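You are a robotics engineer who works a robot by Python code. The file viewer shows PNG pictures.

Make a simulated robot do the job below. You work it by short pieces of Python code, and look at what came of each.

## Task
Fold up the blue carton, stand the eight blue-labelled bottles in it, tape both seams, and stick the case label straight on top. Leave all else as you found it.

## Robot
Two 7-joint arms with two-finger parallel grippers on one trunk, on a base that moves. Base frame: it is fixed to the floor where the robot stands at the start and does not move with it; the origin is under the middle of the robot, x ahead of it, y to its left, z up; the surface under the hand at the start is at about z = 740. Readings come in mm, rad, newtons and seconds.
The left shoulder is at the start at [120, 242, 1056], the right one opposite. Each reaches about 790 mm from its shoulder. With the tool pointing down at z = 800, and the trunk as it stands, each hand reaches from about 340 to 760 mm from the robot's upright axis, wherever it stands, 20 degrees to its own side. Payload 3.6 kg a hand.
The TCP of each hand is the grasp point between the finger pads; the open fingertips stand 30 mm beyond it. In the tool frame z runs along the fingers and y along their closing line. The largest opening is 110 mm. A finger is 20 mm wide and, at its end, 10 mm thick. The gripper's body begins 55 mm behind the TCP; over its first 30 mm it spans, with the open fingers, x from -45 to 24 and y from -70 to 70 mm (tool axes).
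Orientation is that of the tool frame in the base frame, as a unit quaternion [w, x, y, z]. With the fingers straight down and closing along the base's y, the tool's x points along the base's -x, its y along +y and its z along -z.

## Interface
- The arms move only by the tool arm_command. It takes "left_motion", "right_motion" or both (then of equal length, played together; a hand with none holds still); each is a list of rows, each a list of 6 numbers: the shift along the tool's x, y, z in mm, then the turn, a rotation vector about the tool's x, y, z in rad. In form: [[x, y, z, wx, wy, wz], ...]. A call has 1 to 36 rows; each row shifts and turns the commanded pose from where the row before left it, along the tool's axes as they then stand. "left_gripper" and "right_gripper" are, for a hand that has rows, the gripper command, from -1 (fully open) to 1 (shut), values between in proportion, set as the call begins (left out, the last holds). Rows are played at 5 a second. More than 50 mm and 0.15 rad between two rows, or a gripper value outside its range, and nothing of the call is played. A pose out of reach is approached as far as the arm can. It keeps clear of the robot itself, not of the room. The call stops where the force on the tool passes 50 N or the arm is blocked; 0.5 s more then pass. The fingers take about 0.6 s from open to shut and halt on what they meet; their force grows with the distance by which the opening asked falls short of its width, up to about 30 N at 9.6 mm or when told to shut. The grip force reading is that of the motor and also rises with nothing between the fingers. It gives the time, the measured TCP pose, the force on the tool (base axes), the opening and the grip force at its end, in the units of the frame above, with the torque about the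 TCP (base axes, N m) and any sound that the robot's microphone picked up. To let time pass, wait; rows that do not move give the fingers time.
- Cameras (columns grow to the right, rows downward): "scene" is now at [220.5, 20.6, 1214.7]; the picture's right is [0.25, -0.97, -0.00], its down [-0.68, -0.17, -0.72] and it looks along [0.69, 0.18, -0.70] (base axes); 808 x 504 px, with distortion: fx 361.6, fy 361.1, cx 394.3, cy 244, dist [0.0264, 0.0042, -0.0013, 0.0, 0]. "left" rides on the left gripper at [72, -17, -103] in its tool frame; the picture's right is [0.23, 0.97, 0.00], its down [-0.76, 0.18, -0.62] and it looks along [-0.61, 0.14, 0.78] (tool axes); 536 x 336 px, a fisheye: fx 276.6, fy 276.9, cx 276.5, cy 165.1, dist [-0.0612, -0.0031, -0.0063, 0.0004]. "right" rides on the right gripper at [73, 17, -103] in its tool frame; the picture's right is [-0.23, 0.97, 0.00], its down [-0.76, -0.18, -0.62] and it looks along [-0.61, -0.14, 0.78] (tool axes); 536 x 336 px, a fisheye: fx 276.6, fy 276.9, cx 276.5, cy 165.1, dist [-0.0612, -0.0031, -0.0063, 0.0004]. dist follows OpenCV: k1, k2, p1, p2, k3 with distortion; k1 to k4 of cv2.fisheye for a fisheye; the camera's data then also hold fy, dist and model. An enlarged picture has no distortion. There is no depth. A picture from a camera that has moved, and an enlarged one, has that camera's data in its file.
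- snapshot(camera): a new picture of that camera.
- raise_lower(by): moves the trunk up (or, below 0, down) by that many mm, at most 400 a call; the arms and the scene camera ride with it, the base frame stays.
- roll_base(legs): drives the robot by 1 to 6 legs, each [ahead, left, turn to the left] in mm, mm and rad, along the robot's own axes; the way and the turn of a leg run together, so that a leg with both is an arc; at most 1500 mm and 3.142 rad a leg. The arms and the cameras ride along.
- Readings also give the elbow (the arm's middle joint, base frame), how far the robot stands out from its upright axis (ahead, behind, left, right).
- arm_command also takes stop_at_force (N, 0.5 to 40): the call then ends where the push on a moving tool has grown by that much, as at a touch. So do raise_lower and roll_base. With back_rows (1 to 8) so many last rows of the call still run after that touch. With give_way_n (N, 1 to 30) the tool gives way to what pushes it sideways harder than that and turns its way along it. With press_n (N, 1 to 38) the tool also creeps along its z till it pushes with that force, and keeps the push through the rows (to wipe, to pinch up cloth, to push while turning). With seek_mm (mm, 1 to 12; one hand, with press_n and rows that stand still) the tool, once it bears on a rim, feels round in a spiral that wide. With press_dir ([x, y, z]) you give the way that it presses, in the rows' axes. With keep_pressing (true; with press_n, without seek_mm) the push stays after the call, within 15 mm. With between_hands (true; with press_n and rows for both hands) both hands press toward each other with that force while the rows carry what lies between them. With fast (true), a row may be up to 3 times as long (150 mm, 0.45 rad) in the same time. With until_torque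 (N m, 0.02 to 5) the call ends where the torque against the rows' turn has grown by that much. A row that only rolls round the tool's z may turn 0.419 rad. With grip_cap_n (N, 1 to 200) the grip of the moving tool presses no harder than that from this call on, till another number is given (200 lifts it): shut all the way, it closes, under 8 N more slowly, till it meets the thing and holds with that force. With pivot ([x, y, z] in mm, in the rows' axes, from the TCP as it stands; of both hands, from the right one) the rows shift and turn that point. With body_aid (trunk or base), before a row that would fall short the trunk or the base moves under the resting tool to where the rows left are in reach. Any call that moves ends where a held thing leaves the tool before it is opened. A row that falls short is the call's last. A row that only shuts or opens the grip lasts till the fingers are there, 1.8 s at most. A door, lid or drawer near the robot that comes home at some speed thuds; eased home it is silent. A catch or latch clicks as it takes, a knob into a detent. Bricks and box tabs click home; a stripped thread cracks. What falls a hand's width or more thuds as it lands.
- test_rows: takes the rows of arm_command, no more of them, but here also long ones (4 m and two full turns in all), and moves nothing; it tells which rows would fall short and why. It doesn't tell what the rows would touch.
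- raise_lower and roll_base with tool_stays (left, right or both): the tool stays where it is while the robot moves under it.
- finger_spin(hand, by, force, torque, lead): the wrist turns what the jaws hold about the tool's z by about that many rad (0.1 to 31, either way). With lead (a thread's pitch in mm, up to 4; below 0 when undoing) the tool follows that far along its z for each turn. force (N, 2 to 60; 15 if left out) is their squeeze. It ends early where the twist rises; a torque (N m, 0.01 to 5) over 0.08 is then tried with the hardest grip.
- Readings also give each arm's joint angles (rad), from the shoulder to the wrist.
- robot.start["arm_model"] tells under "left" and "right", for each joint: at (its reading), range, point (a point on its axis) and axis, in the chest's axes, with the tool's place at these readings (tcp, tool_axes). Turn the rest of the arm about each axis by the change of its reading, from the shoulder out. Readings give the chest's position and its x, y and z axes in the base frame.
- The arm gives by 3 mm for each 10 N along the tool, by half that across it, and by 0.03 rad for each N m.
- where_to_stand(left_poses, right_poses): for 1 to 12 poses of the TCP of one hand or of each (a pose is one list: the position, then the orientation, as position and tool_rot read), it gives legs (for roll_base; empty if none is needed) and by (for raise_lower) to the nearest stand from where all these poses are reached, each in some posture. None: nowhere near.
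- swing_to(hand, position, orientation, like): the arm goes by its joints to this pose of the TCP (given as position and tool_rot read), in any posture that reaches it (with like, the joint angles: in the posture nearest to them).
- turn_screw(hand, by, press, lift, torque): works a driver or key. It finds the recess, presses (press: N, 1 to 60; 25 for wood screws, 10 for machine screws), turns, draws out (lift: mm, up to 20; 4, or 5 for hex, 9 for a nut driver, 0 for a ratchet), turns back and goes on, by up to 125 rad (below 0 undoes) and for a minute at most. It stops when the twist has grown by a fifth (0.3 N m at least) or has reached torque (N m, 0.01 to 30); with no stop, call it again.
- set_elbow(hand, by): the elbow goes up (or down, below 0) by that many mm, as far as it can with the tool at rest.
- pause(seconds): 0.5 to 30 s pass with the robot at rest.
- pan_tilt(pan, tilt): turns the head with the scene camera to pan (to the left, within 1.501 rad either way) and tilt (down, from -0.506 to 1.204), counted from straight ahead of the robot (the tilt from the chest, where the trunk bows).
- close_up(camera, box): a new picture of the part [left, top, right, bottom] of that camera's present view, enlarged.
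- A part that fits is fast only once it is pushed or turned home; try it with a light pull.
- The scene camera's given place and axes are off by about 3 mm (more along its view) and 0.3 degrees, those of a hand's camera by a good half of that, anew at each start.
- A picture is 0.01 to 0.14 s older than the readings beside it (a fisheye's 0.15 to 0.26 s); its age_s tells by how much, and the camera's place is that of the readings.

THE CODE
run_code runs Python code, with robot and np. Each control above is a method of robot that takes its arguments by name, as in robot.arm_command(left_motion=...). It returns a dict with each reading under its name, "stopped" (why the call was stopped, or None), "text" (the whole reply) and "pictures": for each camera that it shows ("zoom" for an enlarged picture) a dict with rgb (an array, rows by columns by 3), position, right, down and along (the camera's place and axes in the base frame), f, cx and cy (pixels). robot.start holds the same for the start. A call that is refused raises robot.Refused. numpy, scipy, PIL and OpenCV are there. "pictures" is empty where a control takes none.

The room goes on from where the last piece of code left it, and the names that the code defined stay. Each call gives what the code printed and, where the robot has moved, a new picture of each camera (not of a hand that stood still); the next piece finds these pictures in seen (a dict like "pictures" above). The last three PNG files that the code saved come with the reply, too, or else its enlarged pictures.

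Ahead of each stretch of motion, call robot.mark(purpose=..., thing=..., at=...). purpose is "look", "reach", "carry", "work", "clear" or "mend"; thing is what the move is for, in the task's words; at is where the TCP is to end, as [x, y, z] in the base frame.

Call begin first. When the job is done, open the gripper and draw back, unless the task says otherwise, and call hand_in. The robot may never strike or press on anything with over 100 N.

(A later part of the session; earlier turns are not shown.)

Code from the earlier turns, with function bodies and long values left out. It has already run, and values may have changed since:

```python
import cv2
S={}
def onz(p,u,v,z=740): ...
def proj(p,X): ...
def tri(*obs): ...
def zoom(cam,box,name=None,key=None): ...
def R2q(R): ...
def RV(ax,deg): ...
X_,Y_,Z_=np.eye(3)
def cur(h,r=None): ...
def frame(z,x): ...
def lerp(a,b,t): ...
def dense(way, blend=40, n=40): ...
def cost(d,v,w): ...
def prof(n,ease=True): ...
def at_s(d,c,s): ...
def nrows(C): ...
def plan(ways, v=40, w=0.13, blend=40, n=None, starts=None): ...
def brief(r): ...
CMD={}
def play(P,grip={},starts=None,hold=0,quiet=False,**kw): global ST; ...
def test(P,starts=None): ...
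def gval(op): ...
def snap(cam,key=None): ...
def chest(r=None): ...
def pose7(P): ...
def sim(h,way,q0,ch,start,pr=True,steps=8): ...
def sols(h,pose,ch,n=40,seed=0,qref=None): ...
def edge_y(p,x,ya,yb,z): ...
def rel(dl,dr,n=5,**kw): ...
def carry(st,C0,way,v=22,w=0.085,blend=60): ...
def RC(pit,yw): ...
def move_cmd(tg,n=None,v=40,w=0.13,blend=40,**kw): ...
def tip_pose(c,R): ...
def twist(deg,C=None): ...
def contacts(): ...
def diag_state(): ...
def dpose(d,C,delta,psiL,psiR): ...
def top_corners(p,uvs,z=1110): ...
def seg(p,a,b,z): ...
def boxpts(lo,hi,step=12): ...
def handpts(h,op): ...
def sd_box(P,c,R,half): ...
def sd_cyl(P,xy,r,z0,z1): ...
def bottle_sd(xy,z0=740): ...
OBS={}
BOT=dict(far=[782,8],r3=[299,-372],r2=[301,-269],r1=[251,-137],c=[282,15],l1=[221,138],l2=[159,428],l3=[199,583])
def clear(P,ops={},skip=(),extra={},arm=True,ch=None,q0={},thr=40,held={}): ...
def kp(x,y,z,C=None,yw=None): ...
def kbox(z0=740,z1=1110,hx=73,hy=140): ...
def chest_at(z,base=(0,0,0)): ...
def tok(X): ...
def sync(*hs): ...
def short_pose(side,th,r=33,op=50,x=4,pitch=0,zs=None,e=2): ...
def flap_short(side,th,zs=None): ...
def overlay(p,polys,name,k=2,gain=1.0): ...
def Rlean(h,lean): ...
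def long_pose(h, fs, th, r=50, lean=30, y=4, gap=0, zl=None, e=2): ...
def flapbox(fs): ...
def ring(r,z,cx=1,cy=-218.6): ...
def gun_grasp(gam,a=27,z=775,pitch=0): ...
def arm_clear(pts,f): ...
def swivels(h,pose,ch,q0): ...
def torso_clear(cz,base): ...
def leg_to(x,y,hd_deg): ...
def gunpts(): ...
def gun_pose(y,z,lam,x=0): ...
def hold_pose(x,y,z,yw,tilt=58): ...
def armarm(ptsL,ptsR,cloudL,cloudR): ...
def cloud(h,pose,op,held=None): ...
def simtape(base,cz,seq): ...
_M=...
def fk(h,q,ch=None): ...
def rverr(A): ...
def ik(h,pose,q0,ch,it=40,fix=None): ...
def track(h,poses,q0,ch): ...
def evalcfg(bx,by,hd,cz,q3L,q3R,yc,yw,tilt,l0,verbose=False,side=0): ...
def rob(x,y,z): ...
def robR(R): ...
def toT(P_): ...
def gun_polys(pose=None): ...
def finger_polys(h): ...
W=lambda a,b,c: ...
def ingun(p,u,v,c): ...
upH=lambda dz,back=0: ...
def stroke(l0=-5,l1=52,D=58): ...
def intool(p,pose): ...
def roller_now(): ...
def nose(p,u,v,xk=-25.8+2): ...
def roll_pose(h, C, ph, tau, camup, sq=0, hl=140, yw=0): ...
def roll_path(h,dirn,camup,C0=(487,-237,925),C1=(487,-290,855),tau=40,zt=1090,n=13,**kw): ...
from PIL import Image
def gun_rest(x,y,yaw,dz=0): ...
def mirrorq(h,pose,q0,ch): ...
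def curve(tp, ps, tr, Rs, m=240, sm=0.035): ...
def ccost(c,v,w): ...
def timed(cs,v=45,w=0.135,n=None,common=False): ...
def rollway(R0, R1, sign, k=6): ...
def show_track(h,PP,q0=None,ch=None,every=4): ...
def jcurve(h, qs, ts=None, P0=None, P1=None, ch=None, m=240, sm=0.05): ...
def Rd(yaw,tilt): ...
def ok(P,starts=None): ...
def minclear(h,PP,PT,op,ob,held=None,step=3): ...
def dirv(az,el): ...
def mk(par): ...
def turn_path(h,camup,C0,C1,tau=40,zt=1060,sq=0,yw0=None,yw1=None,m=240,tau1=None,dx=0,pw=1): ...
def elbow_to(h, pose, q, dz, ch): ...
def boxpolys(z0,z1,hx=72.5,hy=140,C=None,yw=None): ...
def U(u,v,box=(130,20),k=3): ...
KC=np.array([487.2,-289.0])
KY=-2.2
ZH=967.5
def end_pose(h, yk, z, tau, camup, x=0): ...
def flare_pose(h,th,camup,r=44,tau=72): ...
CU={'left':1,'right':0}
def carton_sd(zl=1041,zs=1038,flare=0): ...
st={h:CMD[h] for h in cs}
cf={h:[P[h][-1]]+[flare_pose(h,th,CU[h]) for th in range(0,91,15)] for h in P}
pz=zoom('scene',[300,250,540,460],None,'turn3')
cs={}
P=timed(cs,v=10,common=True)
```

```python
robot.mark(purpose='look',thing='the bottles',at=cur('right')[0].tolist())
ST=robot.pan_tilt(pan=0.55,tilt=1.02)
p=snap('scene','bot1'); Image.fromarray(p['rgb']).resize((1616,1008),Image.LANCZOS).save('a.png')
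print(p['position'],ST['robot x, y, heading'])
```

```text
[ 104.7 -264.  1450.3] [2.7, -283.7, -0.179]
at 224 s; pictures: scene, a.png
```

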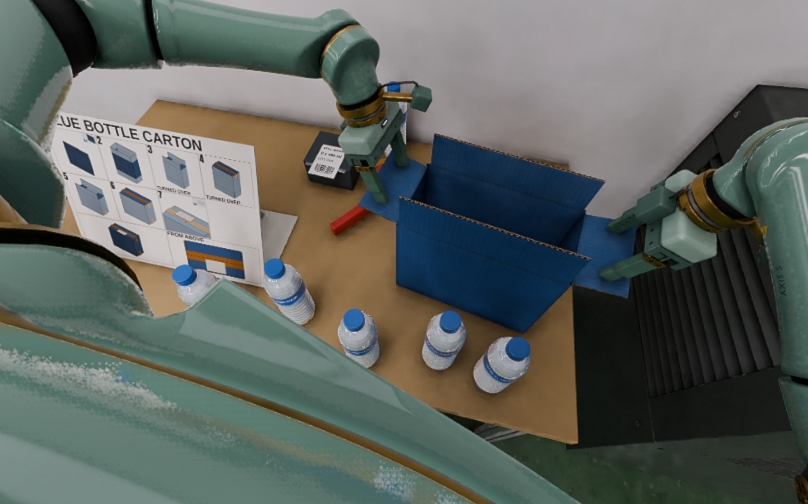

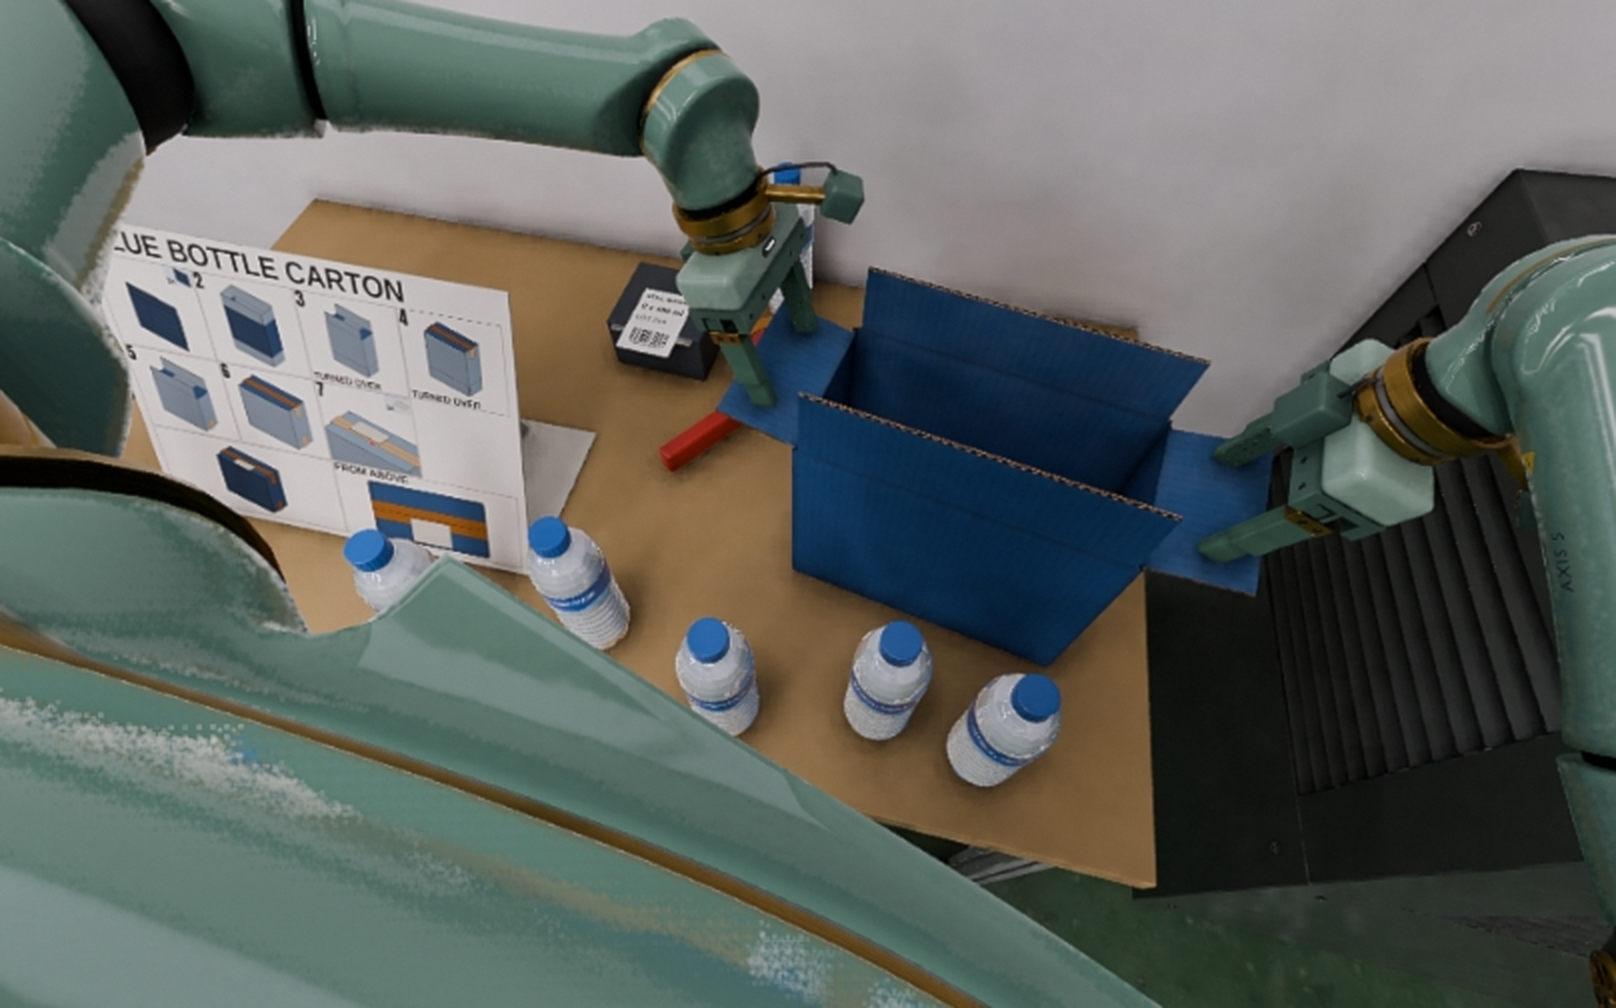

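```python
from scipy import ndimage as ndi
def capc(p,X,rad=None):
    uv=proj(p,np.array([X],float))[0]; im=p['rgb'].astype(float)
    m=(im[...,2]>1.9*im[...,0]+12)&(im[...,2]>im[...,1]*1.2); m=ndi.binary_fill_holes(ndi.binary_opening(m,iterations=1))
    lab,n=ndi.label(m); yy,xx=np.nonzero(m); i=np.argmin((xx-uv[0])**2+(yy-uv[1])**2); mm=lab==lab[yy[i],xx[i]]
    v,u=ndi.center_of_mass(mm); return u,v,mm.sum()
def find_cap(name,cam='scene',z=937.5,half=22):
    p=snap(cam); X=np.r_[BOT[name],z]; u,v=proj(p,np.array([X]))[0]
    pz=robot.close_up(camera=cam,box=[int(u-half*1.6),int(v-half),int(u+half*1.6),int(v+half)])['pictures']['zoom']
    u,v,a=capc(pz,X); return pz,u,v,a
CAP={}
for k in ('r3','r2','r1','c','l1'):
    pz,u,v,a=find_cap(k); X=onz(pz,u,v,937.5); CAP[k]=(pz,u,v); print(k,X,BOT[k],a)
    for key,p_ in (('right',seen['right']),('left',seen['left']),('s_turn',S['s_turn'])):
        uv=proj(p_,np.array([X]))[0]
        if 15<uv[0]<p_['rgb'].shape[1]-15 and 10<uv[1]<p_['rgb'].shape[0]-12 and (X-p_['position'])@p_['along']>0:
            u2,v2,a2=capc(p_,X)
            if np.hypot(u2-uv[0],v2-uv[1])<10: print('   ',key,tri((pz,u,v),(p_,u2,v2)),a2)
```

```text
r3 [ 299.96 -373.85  937.5 ] [299, -372] 60202
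    right (array([ 301.37, -374.84,  933.41]), [0.2, 0.2]) 579
    s_turn (array([ 297.28, -372.37,  944.49]), [0.0, 0.0]) 543
r2 [ 303.24 -274.21  937.5 ] [301, -269] 50776
    right (array([ 309.5 , -273.2 ,  926.69]), [2.3, 2.3]) 310
    s_turn (array([ 300.73, -274.01,  944.09]), [0.1, 0.1]) 506
r1 [ 253.75 -141.11  937.5 ] [251, -137] 49331
    left (array([ 254.59, -142.09,  935.13]), [1.5, 1.5]) 475
c [284.94  11.67 937.5 ] [282, 15] 46379
    s_turn (array([283.34,   9.26, 942.1 ]), [0.1, 0.1]) 628
l1 [223.58 136.17 937.5 ] [221, 138] 52497
at 224 s; pictures: 354_zoom.png, 356_zoom.png, 358_zoom.png
```

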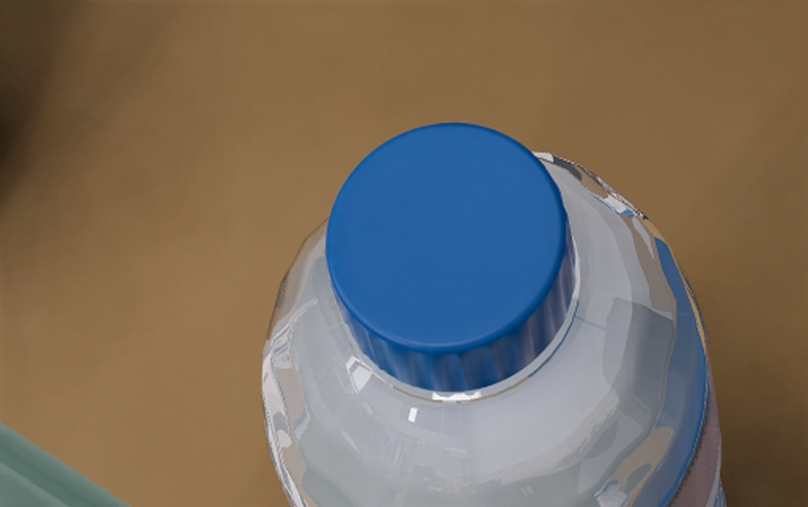

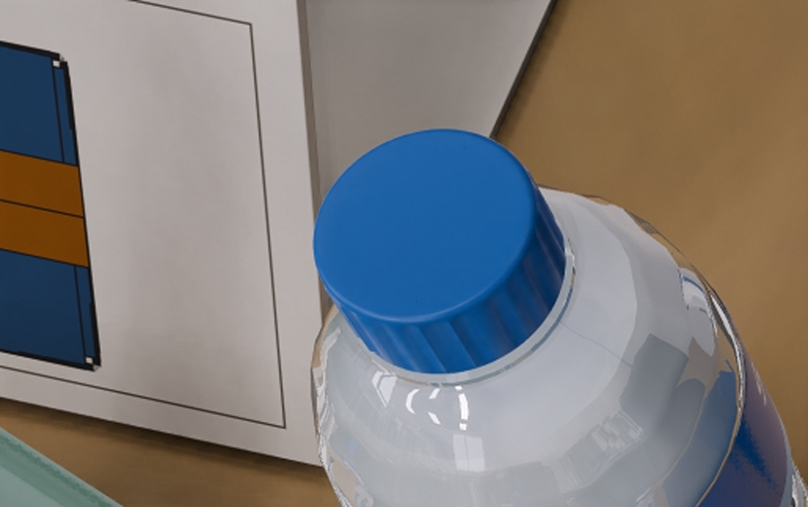

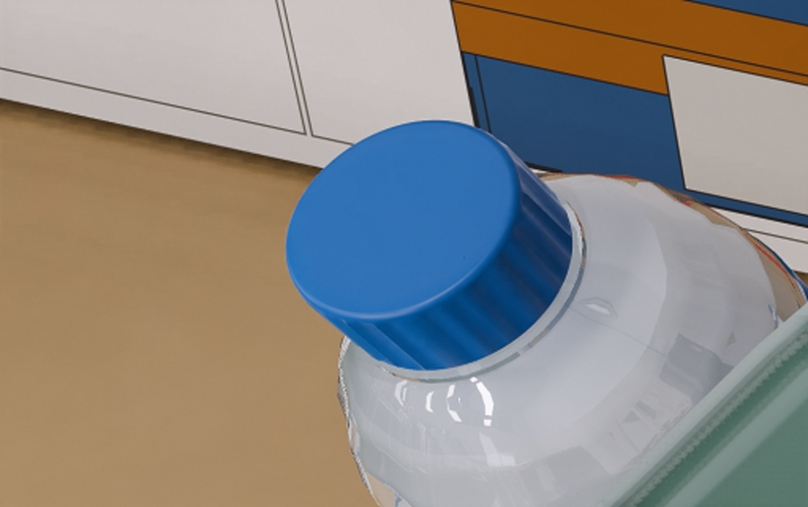

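```python
BOT.update({'r3':[300,-374],'r2':[303,-274],'r1':[254,-141],'c':[285,11.5],'l1':[223.5,136],'far':[776.5,1]})
for k in BOT: OBS['b_'+k]=bottle_sd(BOT[k])
def Vd(az): return frame([0,0,-1],[np.cos(np.radians(az)),np.sin(np.radians(az)),0])
ZG=961.; ZC=1288.
def slot(i,row,d=0): return kp(row*(33.5-d),[-100.5+d,-33.5,33.5,100.5-d][i],0)[:2]
def carry_curve(xy,az0,sxy,az1,zend=ZG+8,z0=ZG,entry=None):
    e=sxy if entry is None else entry; xy=np.array(xy,float)
    ps=[np.r_[xy,z0],np.r_[xy,z0+190],np.r_[xy+0.12*(e-xy)*min(1,200/np.linalg.norm(e-xy)),ZC+4],np.r_[e,ZC+4],np.r_[e,ZC-70],np.r_[sxy,zend+120],np.r_[sxy,zend]]
    d=np.r_[0,np.cumsum(np.linalg.norm(np.diff(ps,axis=0),axis=1))]; ts=d/d[-1]
    azs=np.linspace(az0,az1,4)
    return curve(ts,ps,np.r_[0,np.linspace(ts[1]*0.4,ts[3],4),1],[Vd(az0)]+[Vd(a) for a in azs]+[Vd(az1)],sm=16/d[-1])
def fetch_curve(P0,xy,az0,az1,zup=1105,zend=ZG,zover=1040):
    xy=np.array(xy,float); p0=P0[0]
    ps=[p0,np.r_[p0[:2],zup],np.r_[0.35*p0[:2]+0.65*xy,zup-10],np.r_[xy,zover],np.r_[xy,zend]]
    d=np.r_[0,np.cumsum(np.linalg.norm(np.diff(ps,axis=0),axis=1))]; ts=d/d[-1]
    azs=np.linspace(az0,az1,4)
    return curve(ts,ps,np.r_[0,np.linspace(ts[1],ts[3],4),1],[P0[1],P0[1]]+[Vd(a) for a in azs[1:]]+[Vd(az1)],sm=16/d[-1])
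def simseq(h,jobs,P0,az,q0,ch,pr=True):
    q=np.array(q0); tot=[]
    for name,azp,sxy,azs in jobs:
        for lab,c in (('fetch',fetch_curve(P0,BOT[name],az,azp)),('carry',carry_curve(BOT[name],azp,sxy,azs))):
            PP=timed({h:c})[h]; Q,PT,E,mg,dq=track(h,PP,q,ch); q=Q[-1]; rg=_M[h]['rg']
            j=np.unravel_index(np.argmin(np.minimum(Q-rg[:,0],rg[:,1]-Q)),Q.shape)
            if pr: print(h,name,lab,len(PP),'E%.0f mg%.2f dq%.2f'%(E,mg,dq),[int(x) for x in j],q,PT[-1][3].round())
            tot.append(PP)
        P0=c[-1]; az=azs
    return tot
sync(); ch=chest()
TR=simseq('right',[('r3',200,slot(0,-1),180+KY),('r2',180,slot(1,-1),180+KY),('r1',180,slot(2,-1),180+KY)],cur('right'),270,ST['right_joint angles'],ch)
TL=simseq('left',[('c',360,slot(0,1),360+KY),('l1',380,slot(1,1),360+KY),('l2',420,slot(2,1),360+KY)],cur('left'),270,ST['left_joint angles'],ch)
ok({'right':TR[0]+TR[1]}); ok({'right':sum(TR,[])[:110]})
ok({'left':TL[0]+TL[1]})
```

```text
right r3 fetch 15 E0 mg0.39 dq0.22 [3, 5] [ 0.98  0.36 -1.45  2.01  1.69 -2.12  1.76] [ 224. -653. 1128.]
right r3 carry 19 E0 mg0.12 dq0.19 [8, 4] [ 1.04  0.18 -1.21  1.42  1.66 -2.07  1.66] [ 256. -603. 1143.]
right r2 fetch 11 E0 mg0.44 dq0.15 [8, 1] [ 1.    0.05 -1.5   1.77  1.69 -2.13  2.21] [ 253. -558. 1125.]
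right r2 carry 19 E0 mg0.14 dq0.19 [8, 4] [ 0.92 -0.07 -1.03  1.27  1.5  -2.24  1.69] [ 250. -525. 1119.]
right r1 fetch 13 E0 mg0.02 dq0.19 [10, 1] [ 0.84 -0.37 -1.52  1.45  1.58 -2.23  2.33] [ 222. -426. 1111.]
right r1 carry 21 E5 mg0.00 dq0.33 [3, 1] [ 0.79 -0.4  -0.72  1.03  1.07 -2.29  1.54] [ 226. -426. 1116.]
left c fetch 18 E26 mg0.00 dq0.16 [13, 3] [ 1.53  1.5  -2.19  2.44 -2.55  1.34  0.88] [ 183.  246. 1287.]
left c carry 26 E62 mg0.00 dq0.30 [1, 3] [ 1.61 -0.14 -2.21  0.87 -1.5   1.27  0.7 ] [ 374. -172. 1284.]
left l1 fetch 20 E45 mg0.00 dq0.44 [12, 3] [ 2.22  2.51 -2.42  2.37 -2.86  1.97 -0.07] [ -63.  179. 1157.]
left l1 carry 28 E15 mg0.00 dq0.32 [2, 3] [ 1.09  0.14 -1.14  1.17 -2.86  2.    0.36] [ 358.  -83. 1157.]
left l2 fetch 25 E0 mg0.00 dq0.39 [0, 4] [-0.71  0.72  1.23  1.32 -2.86  2.02 -0.47] [ -15.  197. 1146.]
left l2 carry 33 E250 mg0.00 dq0.20 [5, 0] [-1.15  2.57  0.83  1.55 -1.61  1.01  0.94] [ 371.   52. 1387.]
TEST: every row is in reach
TEST: every row is in reach
TEST: left hand would fall short: row 12, 13, 17, 18, 19, 20, 21, 22, 23, 24, 25 (row 12: joint 4 at its end (1 is at the shoulder); short by 31.0 mm and 0.175 rad; another posture of the arm reaches the last pose; with body_aid the robot looks for a place from which the rows are in reach)
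at 224 s; pictures: scene
```

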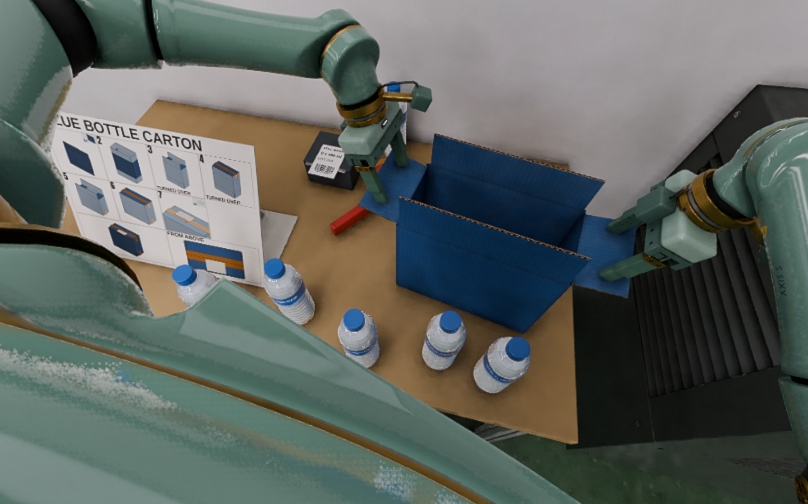

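```python
p_,R_,pts,_=fk('left',ST['left_joint angles']); print(R_.T@(pts[5]-p_),R_.T@(pts[6]-p_),pts[1])
SH=pts[1][:2].copy()
def poly_curve(ps,R0,az0,az1,i0,i1,smm=18):
    ps=np.array(ps,float); d=np.r_[0,np.cumsum(np.linalg.norm(np.diff(ps,axis=0),axis=1))]; ts=d/d[-1]
    ta,tb=np.interp([i0,i1],np.arange(len(ts)),ts); azs=np.linspace(az0,az1,5)
    return curve(ts,ps,np.r_[0,np.linspace(max(ta,1e-3),min(tb,0.999),5),1],[R0,R0]+[Vd(a) for a in azs[1:]]+[Vd(az1)],sm=smm/d[-1])
def Lfetch(P0,az0,name,az,v1,v2,zup=1105):
    xy=np.array(BOT[name],float)
    return poly_curve([P0[0],np.r_[P0[0][:2],zup]]+list(v1)+[np.r_[xy+v2,1000],np.r_[xy+0.15*np.array(v2),975],np.r_[xy,ZG]],P0[1],az0,az,1,len(v1)+2,smm=12)
def Lcarry(name,az,v1,sxy,az1,zend=ZG+8):
    xy=np.array(BOT[name],float)
    return poly_curve([np.r_[xy,ZG],np.r_[xy,ZG+22]]+list(v1)+[np.r_[sxy,ZC+4],np.r_[sxy,zend]],Vd(az),az,az1,1.3,len(v1)+2,smm=14)
def ev(h,c,q,ch,pr=True,lab=''):
    PP=timed({h:c})[h]; Q,PT,E,mg,dq=track(h,PP,q,ch); rg=_M[h]['rg']
    j=np.unravel_index(np.argmin(np.minimum(Q-rg[:,0],rg[:,1]-Q)),Q.shape)
    if pr: print(h,lab,len(PP),'E%.0f mg%.2f dq%.2f'%(E,mg,dq),[int(x) for x in j],Q[-1],PT[-1][3].round())
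    return PP,Q,PT,E,mg
qL=np.array(ST['left_joint angles'])
for azc in (200,240,280,320,360):
    PP,Q,*_=ev('left',Lfetch(cur('left'),270,'c',azc,[(400,-30,1075)],(22,5),zup=1085),qL,ch,lab='c fetch %d'%azc)
    PP,Q,*_=ev('left',Lcarry('c',azc,[(370,-30,1130),(430,-130,1290)],slot(0,1),360+KY),Q[-1],ch,lab='   c carry')
```

```text
[   0.     -0.03 -189.93] [   0.01   -0.04 -134.99] [  85.9   -51.61 1308.75]
left c fetch 200 14 E0 mg0.06 dq0.13 [12, 3] [ 1.54  1.5  -2.2   2.44 -2.55  1.34 -1.91] [ 183.  246. 1287.]
left    c carry 31 E0 mg0.02 dq0.18 [1, 3] [ 1.33 -0.05 -1.58  0.87 -2.31  1.66  0.58] [ 370. -148. 1218.]
left c fetch 240 11 E0 mg0.06 dq0.13 [9, 3] [ 1.48  1.5  -2.14  2.44 -2.55  1.34 -1.22] [ 182.  246. 1286.]
left    c carry 26 E0 mg0.02 dq0.23 [1, 3] [ 1.34 -0.05 -1.59  0.87 -2.3   1.66  0.59] [ 370. -148. 1219.]
left c fetch 280 11 E0 mg0.06 dq0.13 [9, 3] [ 1.42  1.51 -2.08  2.44 -2.55  1.35 -0.53] [ 181.  246. 1285.]
left    c carry 24 E0 mg0.02 dq0.25 [1, 3] [ 1.34 -0.05 -1.6   0.87 -2.28  1.65  0.59] [ 370. -149. 1220.]
left c fetch 320 12 E0 mg0.06 dq0.16 [10, 3] [ 1.36  1.51 -2.02  2.44 -2.55  1.35  0.17] [ 181.  246. 1284.]
left    c carry 24 E0 mg0.02 dq0.25 [1, 3] [ 1.35 -0.05 -1.61  0.87 -2.27  1.64  0.6 ] [ 371. -149. 1221.]
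left c fetch 360 17 E0 mg0.06 dq0.15 [15, 3] [ 1.31  1.51 -1.97  2.44 -2.55  1.36  0.86] [ 180.  246. 1284.]
left    c carry 24 E0 mg0.02 dq0.25 [1, 3] [ 1.36 -0.05 -1.63  0.87 -2.25  1.63  0.6 ] [ 371. -149. 1223.]
at 224 s; pictures: none, as the robot has not moved
```

```python
a_=np.linspace(0,2*np.pi,12,endpoint=False)
BHELD=np.array([[31*np.cos(t),31*np.sin(t),z] for t in a_ for z in np.linspace(65,221,8)])
def check2(P,ops,held={},skip=(),extra={},starts=None,thr=30,q0=None):
    ch=chest(); res={}; PTs={}
    ob={k:v for k,v in {**OBS,**extra}.items() if k not in skip and k!='table'}
    for h in P:
        Q,PT,E,mg,dq=track(h,P[h],np.array(ST[h+'_joint angles']),ch); PTs[h]=PT
        print(h,len(Q),'rows E%.0f mg%.2f dq%.2f'%(E,mg,dq),Q[-1])
        H=np.vstack(list(handpts(h,ops[h]).values()))[::2]
        for i,(P_,pts) in enumerate(zip(P[h],PT)):
            for k,f in ob.items():
                ds={'hand':f(P_[0]+H@P_[1].T).min(),'arm':arm_clear(pts,f)}
                if h in held: ds['held']=f(P_[0]+held[h]@P_[1].T).min()
                for part,d in ds.items():
                    if d<res.get((h,part,k),(thr,))[0]: res[(h,part,k)]=(round(float(d),1),i)
    N=len(next(iter(P.values()))); dd=[]
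    for i in range(N):
        g={}
        for h in ('left','right'):
            pose=P[h][i] if h in P else cur(h); pts=PTs[h][i] if h in P else fk(h,ST[h+'_joint angles'],ch)[2]
            g[h]=(pts,cloud(h,pose,ops.get(h,ST[h+'_opening']),held.get(h))[::3])
        dd.append(min(armarm(g['left'][0],g['right'][0],g['left'][1],g['right'][1])))
    print('arm-arm',min(dd),int(np.argmin(dd)),sorted(res.items(),key=lambda kv:kv[1][0]))
    return ok(P,starts)
sync()
OBS['carton']=carton_sd(flare=40)
R0=cur('right'); L0=cur('left')
cR=poly_curve([R0[0],R0[0]+[0,0,85],(390,-440,1100),np.r_[BOT['r3'],1060],np.r_[BOT['r3'],990]],R0[1],270,195,1,3.2,smm=16)
cL=poly_curve([L0[0],L0[0]+[0,0,85],(400,-35,1080),np.r_[np.array(BOT['c'])+[30,5],1010],np.r_[np.array(BOT['c'])+[14,3],990]],L0[1],270,320,1,3.2,smm=16)
P=timed({'left':cL,'right':cR},v=38,w=0.125)
print([p[0].round().tolist() for p in P['left'][:4]],[p[0].round().tolist() for p in P['right'][:4]])
if check2(P,{'left':60,'right':60}):
    robot.mark(purpose='reach',thing='bottles (first two)',at=P['right'][-1][0].tolist())
    r=play(P,grip={'left':gval(60),'right':gval(60)})
```

```text
[[492.0, -104.0, 1017.0], [491.0, -104.0, 1040.0], [491.0, -103.0, 1067.0], [483.0, -97.0, 1086.0]] [[479.0, -473.0, 1023.0], [479.0, -473.0, 1053.0], [473.0, -470.0, 1086.0], [457.0, -465.0, 1093.0]]
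left 16 rows E0 mg0.06 dq0.11 [ 1.44  1.55 -1.96  2.46 -2.46  1.45  0.06]
right 16 rows E0 mg0.37 dq0.21 [ 1.07  0.37 -1.46  2.06  1.8  -2.13  1.92]
arm-arm 243 6 [(('left', 'hand', 'carton'), (-1.5, 0)), (('right', 'hand', 'carton'), (-0.5, 0)), (('left', 'hand', 'b_c'), (13.3, 15)), (('right', 'hand', 'b_r3'), (19.2, 15))]
TEST: every row is in reach
left [300.6, 13.8, 989.2] z [0.006, 0.004, -1.0] x [0.76, -0.65, 0.0] F [0.1, 0.0, -0.6] T [-0.01, -0.03, 0.0] op 60.3 gf 0.0 elb [173.2, 248.6, 1290.9]
right [299.3, -373.2, 988.6] z [0.0, 0.0, -1.0] x [-0.97, -0.26, -0.0] F [0.7, 0.2, -0.5] T [-0.02, 0.0, 0.0] op 59.8 gf 0.1 elb [241.4, -655.2, 1151.8]
stopped: None ["left joints allow a turn about the tool's z of: [2.967, -2.793]", "right joints allow a turn about the tool's z of: [1.047, -5.061]"]
at 228 s; pictures: scene, right, left
```

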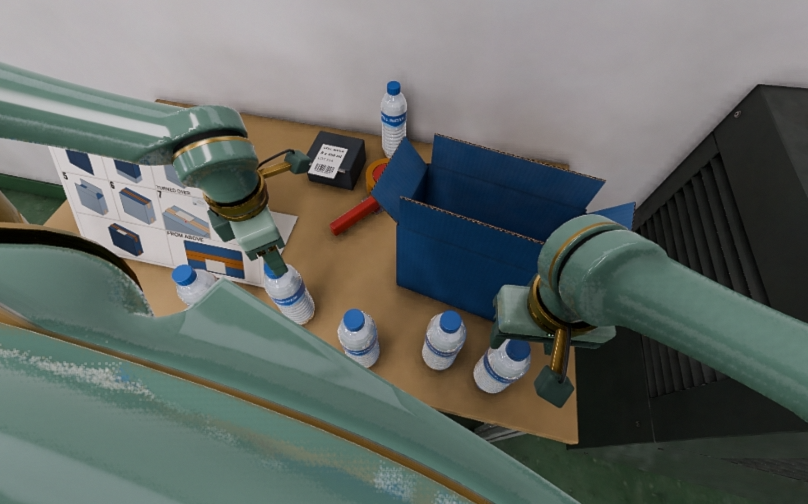

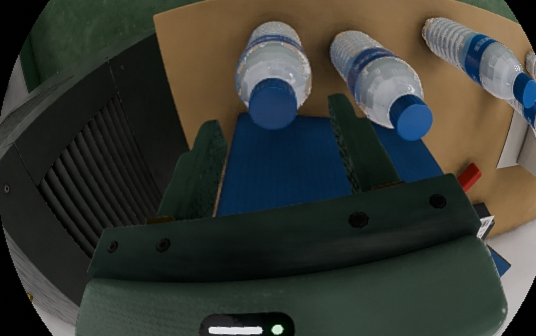

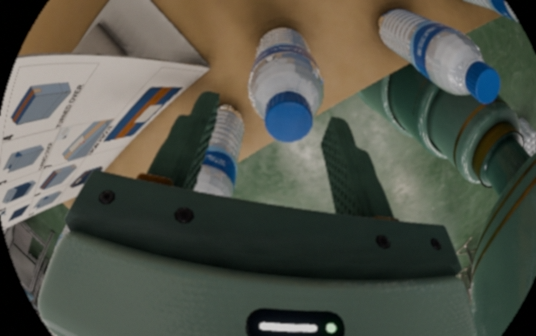

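```python
def circ(xy,z,r): 
    t=np.linspace(0,2*np.pi,25); return np.stack([xy[0]+r*np.cos(t),xy[1]+r*np.sin(t),np.full(25,z)],1)
def capview(h,name,half=42):
    p=snap(h); u,v=proj(p,np.array([np.r_[BOT[name],937.5]]))[0]
    pz=robot.close_up(camera=h,box=[int(u-half*1.6),max(int(v-half),0),int(u+half*1.6),int(v+half)])['pictures']['zoom']
    overlay(pz,[circ(BOT[name],946,15),circ(BOT[name],929,15)],'tmp_%s.png'%h,k=1,gain=1.5); return pz
def pair(files,name='a.png'):
    ims=[Image.open(f) for f in files]; im=Image.new('RGB',(sum(i.width for i in ims),max(i.height for i in ims))); x=0
    for i in ims: im.paste(i,(x,0)); x+=i.width
    im.save(name)
    import os
    for f in files: os.remove(f)
pL=capview('left','c'); pR=capview('right','r3'); pair(['tmp_left.png','tmp_right.png'])
```

```text
at 228 s; pictures: a.png
```

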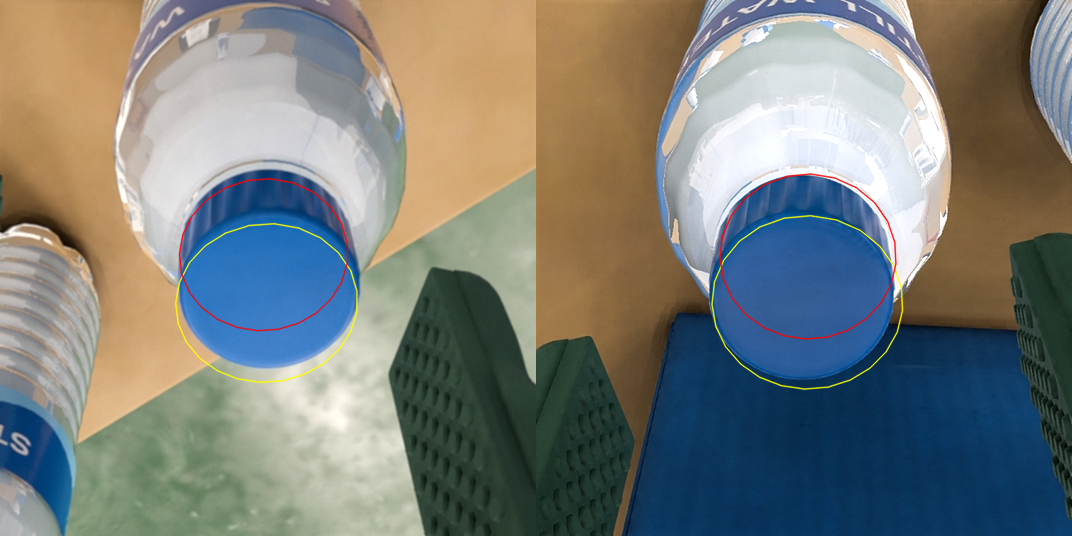

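```python
XL,e1=tri(CAP['c'],(pL,268,269)); XR,e2=tri(CAP['r3'],(pR,266,279)); print(XL,e1,XR,e2)
BOT['c']=((onz(pL,269,290,945)[:2]+np.array(BOT['c']))/2).tolist(); BOT['r3']=((onz(pR,266,299,945)[:2]+np.array(BOT['r3']))/2).tolist(); print(BOT['c'],BOT['r3'])
ZG=960.; sync()
cL=poly_curve([CMD['left'][0],np.r_[np.array(BOT['c'])+[3,0],974],np.r_[BOT['c'],ZG]],CMD['left'][1],320,320,0,1,smm=4)
cR=poly_curve([CMD['right'][0],np.r_[BOT['r3'],975],np.r_[BOT['r3'],ZG]],CMD['right'][1],195,195,0,1,smm=4)
P=timed({'left':cL,'right':cR},n=4)
if ok(P):
    robot.mark(purpose='reach',thing='bottles (first two)',at=P['right'][-1][0].tolist())
    r=play(P,quiet=True)
    r=play({h:[CMD[h]]*3 for h in P},starts=dict(CMD),grip={'left':1,'right':1})
```

```text
[285.66  11.24 936.15] [1.1, 1.1] [ 301.8  -374.89  932.52] [0.1, 0.1]
[286.0525134075361, 10.715674644970827] [299.57677322656497, -374.4054499175416]
TEST: every row is in reach
left [285.6, 11.1, 958.5] z [-0.008, -0.004, -1.0] x [0.77, -0.64, -0.0] F [-0.2, 0.6, 0.7] T [-0.01, 0.01, -0.01] op 30.2 gf 30.5 elb [181.7, 247.5, 1285.1]
right [298.0, -375.4, 957.2] z [-0.004, 0.001, -1.0] x [-0.97, -0.26, 0.0] F [0.2, 0.2, -0.1] T [0.04, 0.0, -0.01] op 30.6 gf 29.9 elb [226.9, -653.4, 1132.4]
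stopped: None ["left joints allow a turn about the tool's z of: [3.142, -2.793]", "right joints allow a turn about the tool's z of: [1.047, -4.887]"]
at 230 s; pictures: scene, right, left
```

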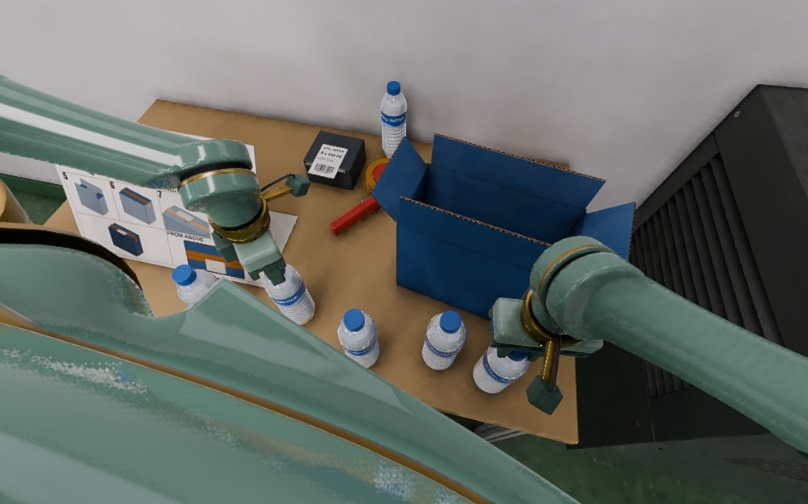

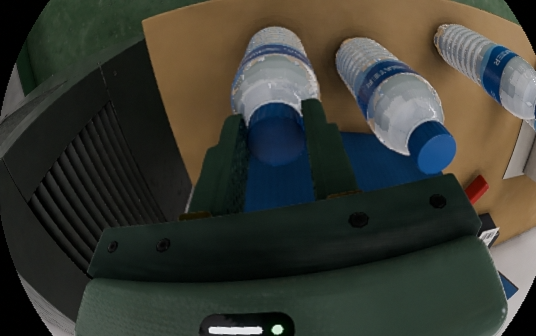

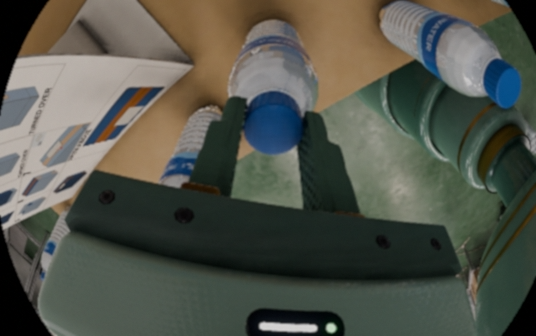

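```python
def fit_carton(p,zt=1040.5,show=None):
    # the cut edges of the long flaps are tan; fit both lines near the expected place
    im=p['rgb'].astype(float); m=(im[...,0]>im[...,2]+25)&(im[...,0]>120)
    out={}
    xs=np.arange(-9,9.01,0.25); ys=np.arange(-145,145.01,0.5)
    for s in (1,-1):
        XX,YY=np.meshgrid(xs+s*71.3,ys,indexing='ij'); P_=np.r_[KC,0]+np.stack([XX.ravel(),YY.ravel(),np.full(XX.size,zt)],1)@RV(Z_,KY).T
        uv=proj(p,P_).astype(np.float32); out[s]=cv2.remap(p['rgb'],uv[:,0].reshape(XX.shape),uv[:,1].reshape(XX.shape),cv2.INTER_CUBIC)[::-1,::-1]
    img=np.vstack([out[1],np.full((4,len(ys),3),255,np.uint8),out[-1]]); img=cv2.resize(img,None,fx=2.6,fy=2.6,interpolation=cv2.INTER_CUBIC)
    for r0 in (36.5,36.5+77): cv2.line(img,(0,int(r0*2.6)),(img.shape[1],int(r0*2.6)),(255,0,0),1)
    for y in (132.8,0,-132.8): c_=int(((145-y)*2+0.5)*2.6); cv2.line(img,(c_,0),(c_,img.shape[0]),(0,255,0),1)
    Image.fromarray(img).save(show or 'a.png')
pz=zoom('scene',[370,115,650,290],'b.png','k1')
FL,FR,NL=[onz(S['bot1'],*uv,1040.5) for uv in [(434.5,134),(604,180.5),(399.5,197)]]; NR=onz(S['bot1'],590.5,259,1040.5)
print(FL,FR,NL,NR); KC=((FL+FR+NL+NR)/4)[:2]; KY=float(np.degrees(np.arctan2(*(FL-FR+NL-NR)[[1,0]]))-90); print(KC,KY)
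fit_carton(pz)
```

```text
[ 558.94 -155.68 1040.5 ] [ 554.2  -419.19 1040.5 ] [ 416.04 -149.58 1040.5 ] [ 410.14 -415.11 1040.5 ]
[ 484.83 -284.89] -1.1515467136298838
at 230 s; pictures: b.png, a.png
```

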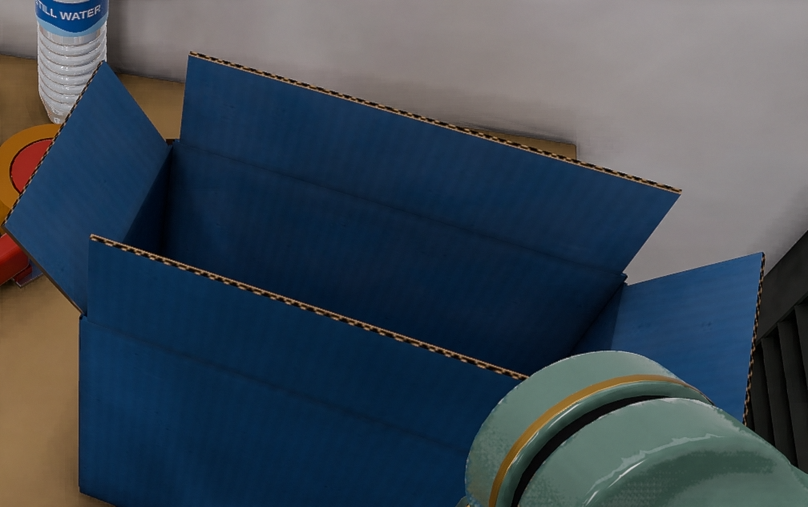

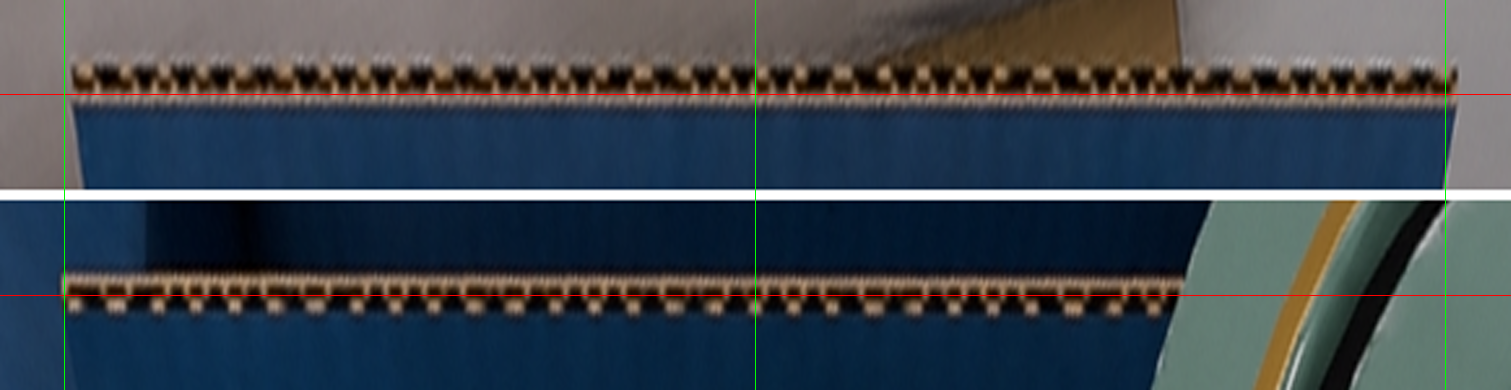

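```python
KC=np.array([485.2,-285.7]); OBS['carton']=carton_sd(flare=36)
def slot(i,row,d=0): return kp(row*(33.5-d),[-100+d,-33.3,33.3,100-d][i]-0.5*row,0)[:2]
del OBS['b_r3']
sync('right'); R0=CMD['right']; e=slot(0,-1,8); ZC=1285.
cR=poly_curve([R0[0],R0[0]+[0,0,150],(R0[0][0]+25,R0[0][1],ZC+8),np.r_[e,ZC+8],np.r_[e,ZC-8]],R0[1],195,180+KY,0.5,3,smm=18)
P=timed({'right':cR},v=38)
if check2(P,{'right':30},held={'right':BHELD,'left':BHELD}):
    robot.mark(purpose='carry',thing='bottle 1 into the carton',at=np.r_[slot(0,-1),963].tolist())
    r=play(P); print(CMD['right'][0])
```

```text
right 14 rows E0 mg0.11 dq0.17 [ 1.83  0.16 -1.33  1.34  2.61 -2.39  1.98]
arm-arm 255 0 [(('right', 'held', 'carton'), (20.0, 13))]
TEST: every row is in reach
left [285.8, 11.0, 958.6] z [-0.008, -0.004, -1.0] x [0.77, -0.64, -0.0] F [-0.3, 0.6, -0.6] T [0.01, 0.03, 0.01] op 30.2 gf 29.9 elb [180.7, 244.9, 1284.8]
right [459.1, -375.9, 1276.8] z [0.002, 0.004, -1.0] x [-1.0, 0.02, -0.0] F [-0.5, 0.3, -4.6] T [-0.02, 0.02, -0.02] op 30.6 gf 30.1 elb [300.5, -602.8, 1378.3]
stopped: None ["right joints allow a turn about the tool's z of: [1.571, -5.236]"]
[ 457.87 -376.67 1277.  ]
at 233 s; pictures: scene, right
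```

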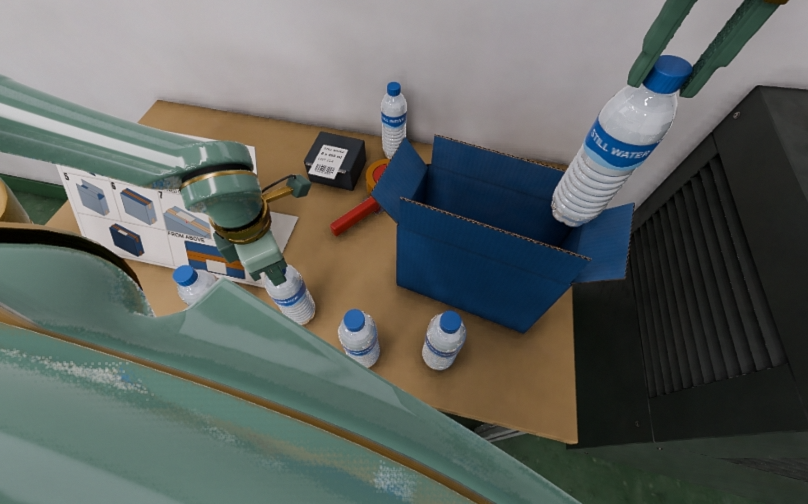

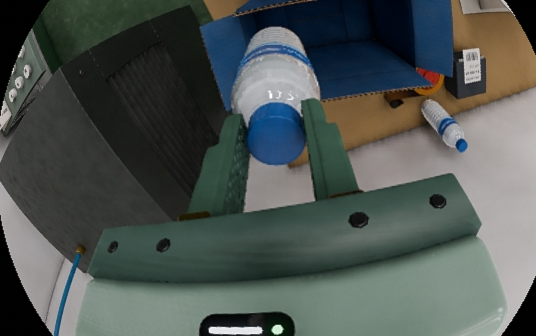

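```python
def heldpolys(h,zg):
    p_,R_=cur(h); t=np.linspace(0,2*np.pi,25); L=zg-740
    return [p_+np.stack([r_*np.cos(t),r_*np.sin(t),np.full(25,z)],1)@R_.T for r_,z in ((15,L-205),(30.5,L-140),(31,L-15))]
pz=zoom('scene',[500,30,760,260],None,'h1'); overlay(pz,heldpolys('right',957.2)+boxpolys(740,1040,71.3,138.5)[:1],'tmp1.png',k=1,gain=1.3)
pz=zoom('right',[180,0,470,180],None,'h2'); overlay(pz,heldpolys('right',957.2)+boxpolys(745,1040,70,137),'tmp2.png',k=1,gain=2.0)
pair(['tmp1.png','tmp2.png'])
```

```text
at 233 s; pictures: a.png
```

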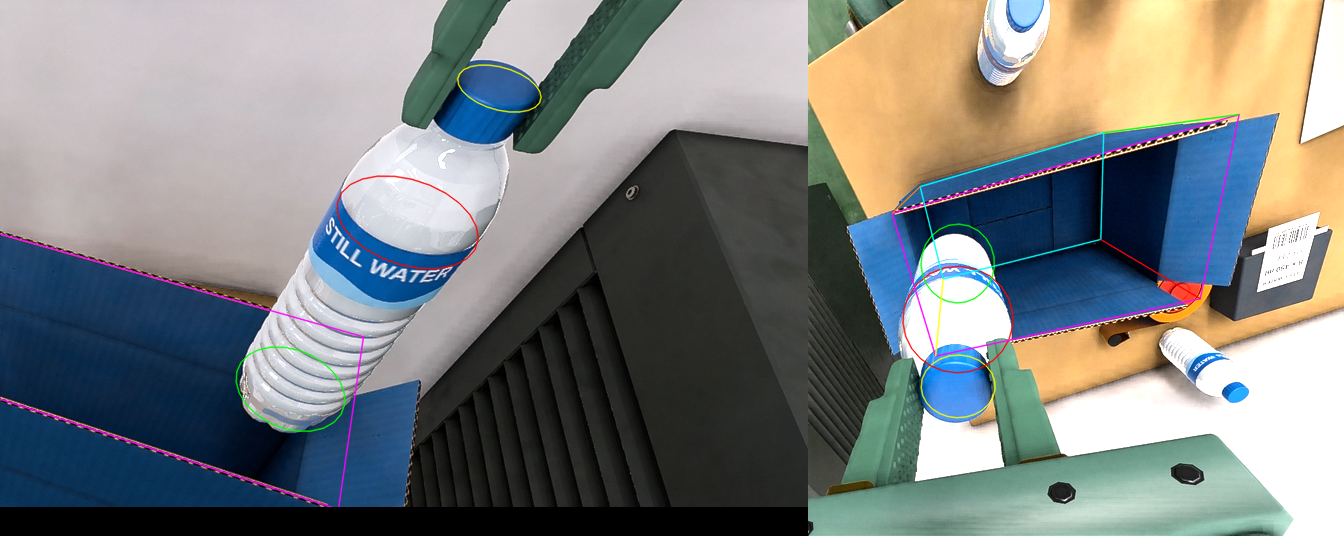

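```python
sync('right'); R0=CMD['right']; s_=slot(0,-1)
cR=poly_curve([R0[0],np.r_[e,1200],np.r_[s_,1090],np.r_[s_,966]],R0[1],180+KY,180+KY,0,1,smm=14)
P=timed({'right':cR},v=34); P['right'].append((np.r_[s_,963.5],cR[-1][1]))
if check2(P,{'right':30},held={'right':BHELD,'left':BHELD}):
    robot.mark(purpose='carry',thing='bottle 1 into the carton',at=np.r_[s_,963].tolist())
    r=play(P); print(CMD['right'][0])
```

```text
right 12 rows E0 mg0.30 dq0.11 [ 1.08  0.19 -1.29  1.41  1.66 -1.99  1.62]
arm-arm 279 11 [(('right', 'held', 'carton'), (5.3, 11)), (('right', 'hand', 'carton'), (8.3, 11))]
TEST: every row is in reach
left [285.9, 11.0, 958.6] z [-0.008, -0.004, -1.0] x [0.77, -0.64, -0.0] F [-0.4, -0.4, -0.2] T [-0.01, 0.04, 0.01] op 30.2 gf 29.9 elb [181.7, 248.4, 1282.8]
right [449.6, -383.5, 966.1] z [0.004, -0.004, -1.0] x [-1.0, 0.01, -0.0] F [0.0, 0.2, -6.1] T [0.01, 0.0, 0.02] op 30.6 gf 30.2 elb [262.7, -608.8, 1157.8]
stopped: None ["right joints allow a turn about the tool's z of: [1.396, -4.538]"]
[ 449.71 -384.51  963.5 ]
at 236 s; pictures: scene, right
```

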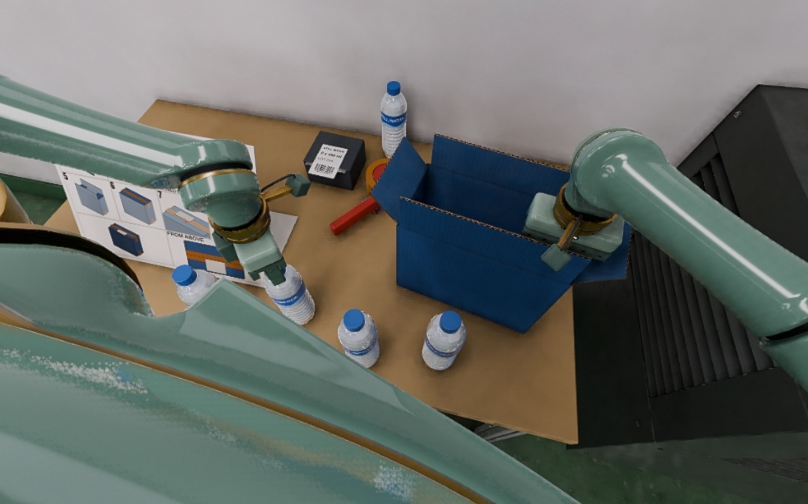

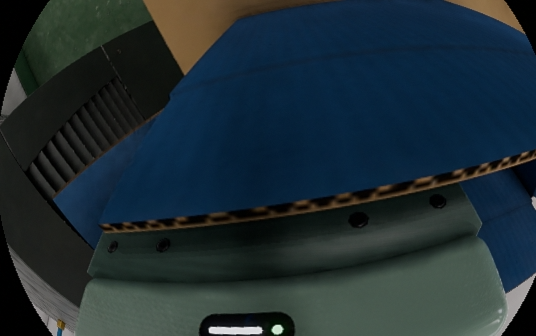

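```python
def settle(h,dz=7,f=4,n=3):
    global ST
    sync(h); c=CMD[h]
    r=play({h:[(c[0]-[0,0,dz*(i+1)/n],c[1]) for i in range(n)]},stop_at_force=f,quiet=True); sync(h)
    print(h,r[h+'_position'],r[h+'_force'],r['stopped']); return r
r=settle('right',6)
```

```text
right [450.9, -385.5, 964.6] [0.0, 0.8, -4.4] stopped in row 3 (right hand): the force on the tool changed by as much as was asked; the commanded pose now lies on the row's line, as far along as the tool got
at 237 s; pictures: scene
```

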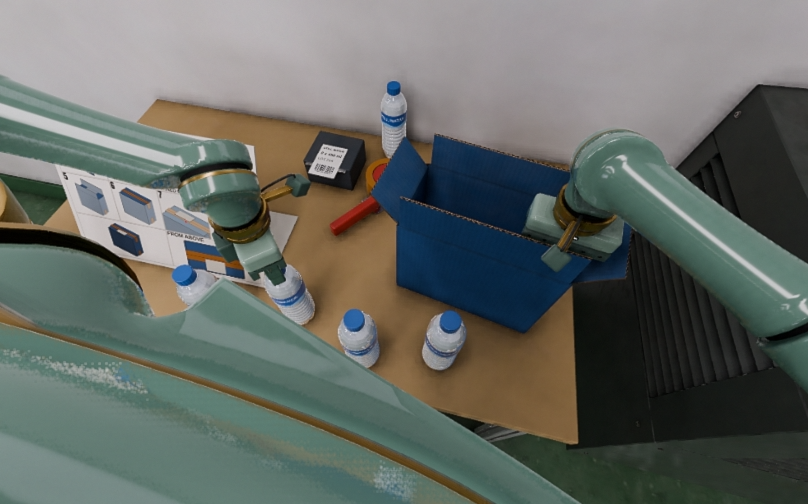

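```python
PLACED={}
def placed(name,xy,z0):
    PLACED[name]=np.array(xy[:2],float); OBS['in_'+name]=bottle_sd(np.array(xy[:2],float),z0)
def pad(P):
    N=max(len(v) for v in P.values())
    return {h:list(v)+[v[-1]]*(N-len(v)) for h,v in P.items()}
def put_rows(h,ps,az0,az1,sl,zf,i0=0.5,v=38,d=8):
    # ps: way up to the carrying height; sl=(i,row); zf: TCP height with the bottle on the floor
    e=slot(*sl,d); s_=slot(*sl); c=CMD[h]
    cv=poly_curve([c[0]]+list(ps)+[np.r_[e,ZC+8],np.r_[e,1190],np.r_[s_,1080],np.r_[s_,zf+3]],c[1],az0,az1,i0,len(ps)+1,smm=15)
    return timed({h:cv},v=v)[h]+[(np.r_[s_,zf],cv[-1][1])]
def get_rows(h,ps,az0,az1,drop=0,v=40,i1=None):
    c=CMD[h]; c0=(c[0]-[0,0,drop],c[1])
    cv=poly_curve([c0[0],np.r_[c0[0][:2],1108]]+list(ps),c[1],az0,az1,1,i1 or len(ps)+0.3,smm=14)
    return [c0,c0]+timed({h:cv},v=v)[h]
placed('r3',cur('right')[0],746); del OBS['b_c']; sync()
zgL=cur('left')[0][2]
PR=get_rows('right',[(375,-315,1108),np.r_[BOT['r2'],1060],np.r_[BOT['r2'],990]],180+KY,185,drop=1.2)
PL=put_rows('left',[CMD['left'][0]+[2,0,22],(370,-25,1130),(440,-90,ZC+8)],320,360+KY,(3,1),zgL+6-1.2,i0=1.3)
P=pad({'left':PL,'right':PR})
if check2(P,{'left':30,'right':44},held={'left':BHELD}):
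    robot.mark(purpose='carry',thing='bottle 2 into the carton (the right hand goes for bottle 3)',at=P['left'][-1][0].tolist())
    r=play(P,grip={'right':gval(44)}); print(CMD['left'][0])
```

```text
left 25 rows E0 mg0.03 dq0.13 [ 1.27  0.59 -1.52  1.49 -2.37  1.67  0.56]
right 25 rows E0 mg0.44 dq0.12 [ 1.14  0.05 -1.55  1.82  1.8  -2.07  2.18]
arm-arm 123 10 [(('right', 'hand', 'carton'), (1.6, 1)), (('left', 'held', 'carton'), (5.3, 20)), (('right', 'hand', 'in_r3'), (6.1, 0)), (('left', 'hand', 'carton'), (8.2, 24)), (('right', 'hand', 'b_r2'), (14.4, 13))]
TEST: every row is in reach
left [520.8, -187.3, 966.9] z [-0.004, 0.006, -1.0] x [1.0, -0.02, -0.0] F [-0.9, 0.7, 4.7] T [0.09, 0.12, -0.02] op 30.2 gf 29.8 elb [366.6, 52.6, 1213.6]
right [300.8, -274.8, 992.7] z [-0.002, 0.002, -1.0] x [-1.0, -0.08, 0.0] F [-0.2, 0.2, -0.5] T [-0.04, 0.0, 0.01] op 44.7 gf 0.1 elb [279.8, -563.5, 1169.6]
stopped: None ["left joints allow a turn about the tool's z of: [3.665, -2.618]", "right joints allow a turn about the tool's z of: [0.873, -5.411]"]
[ 520.69 -186.89  963.4 ]
at 242 s; pictures: scene, right, left
```

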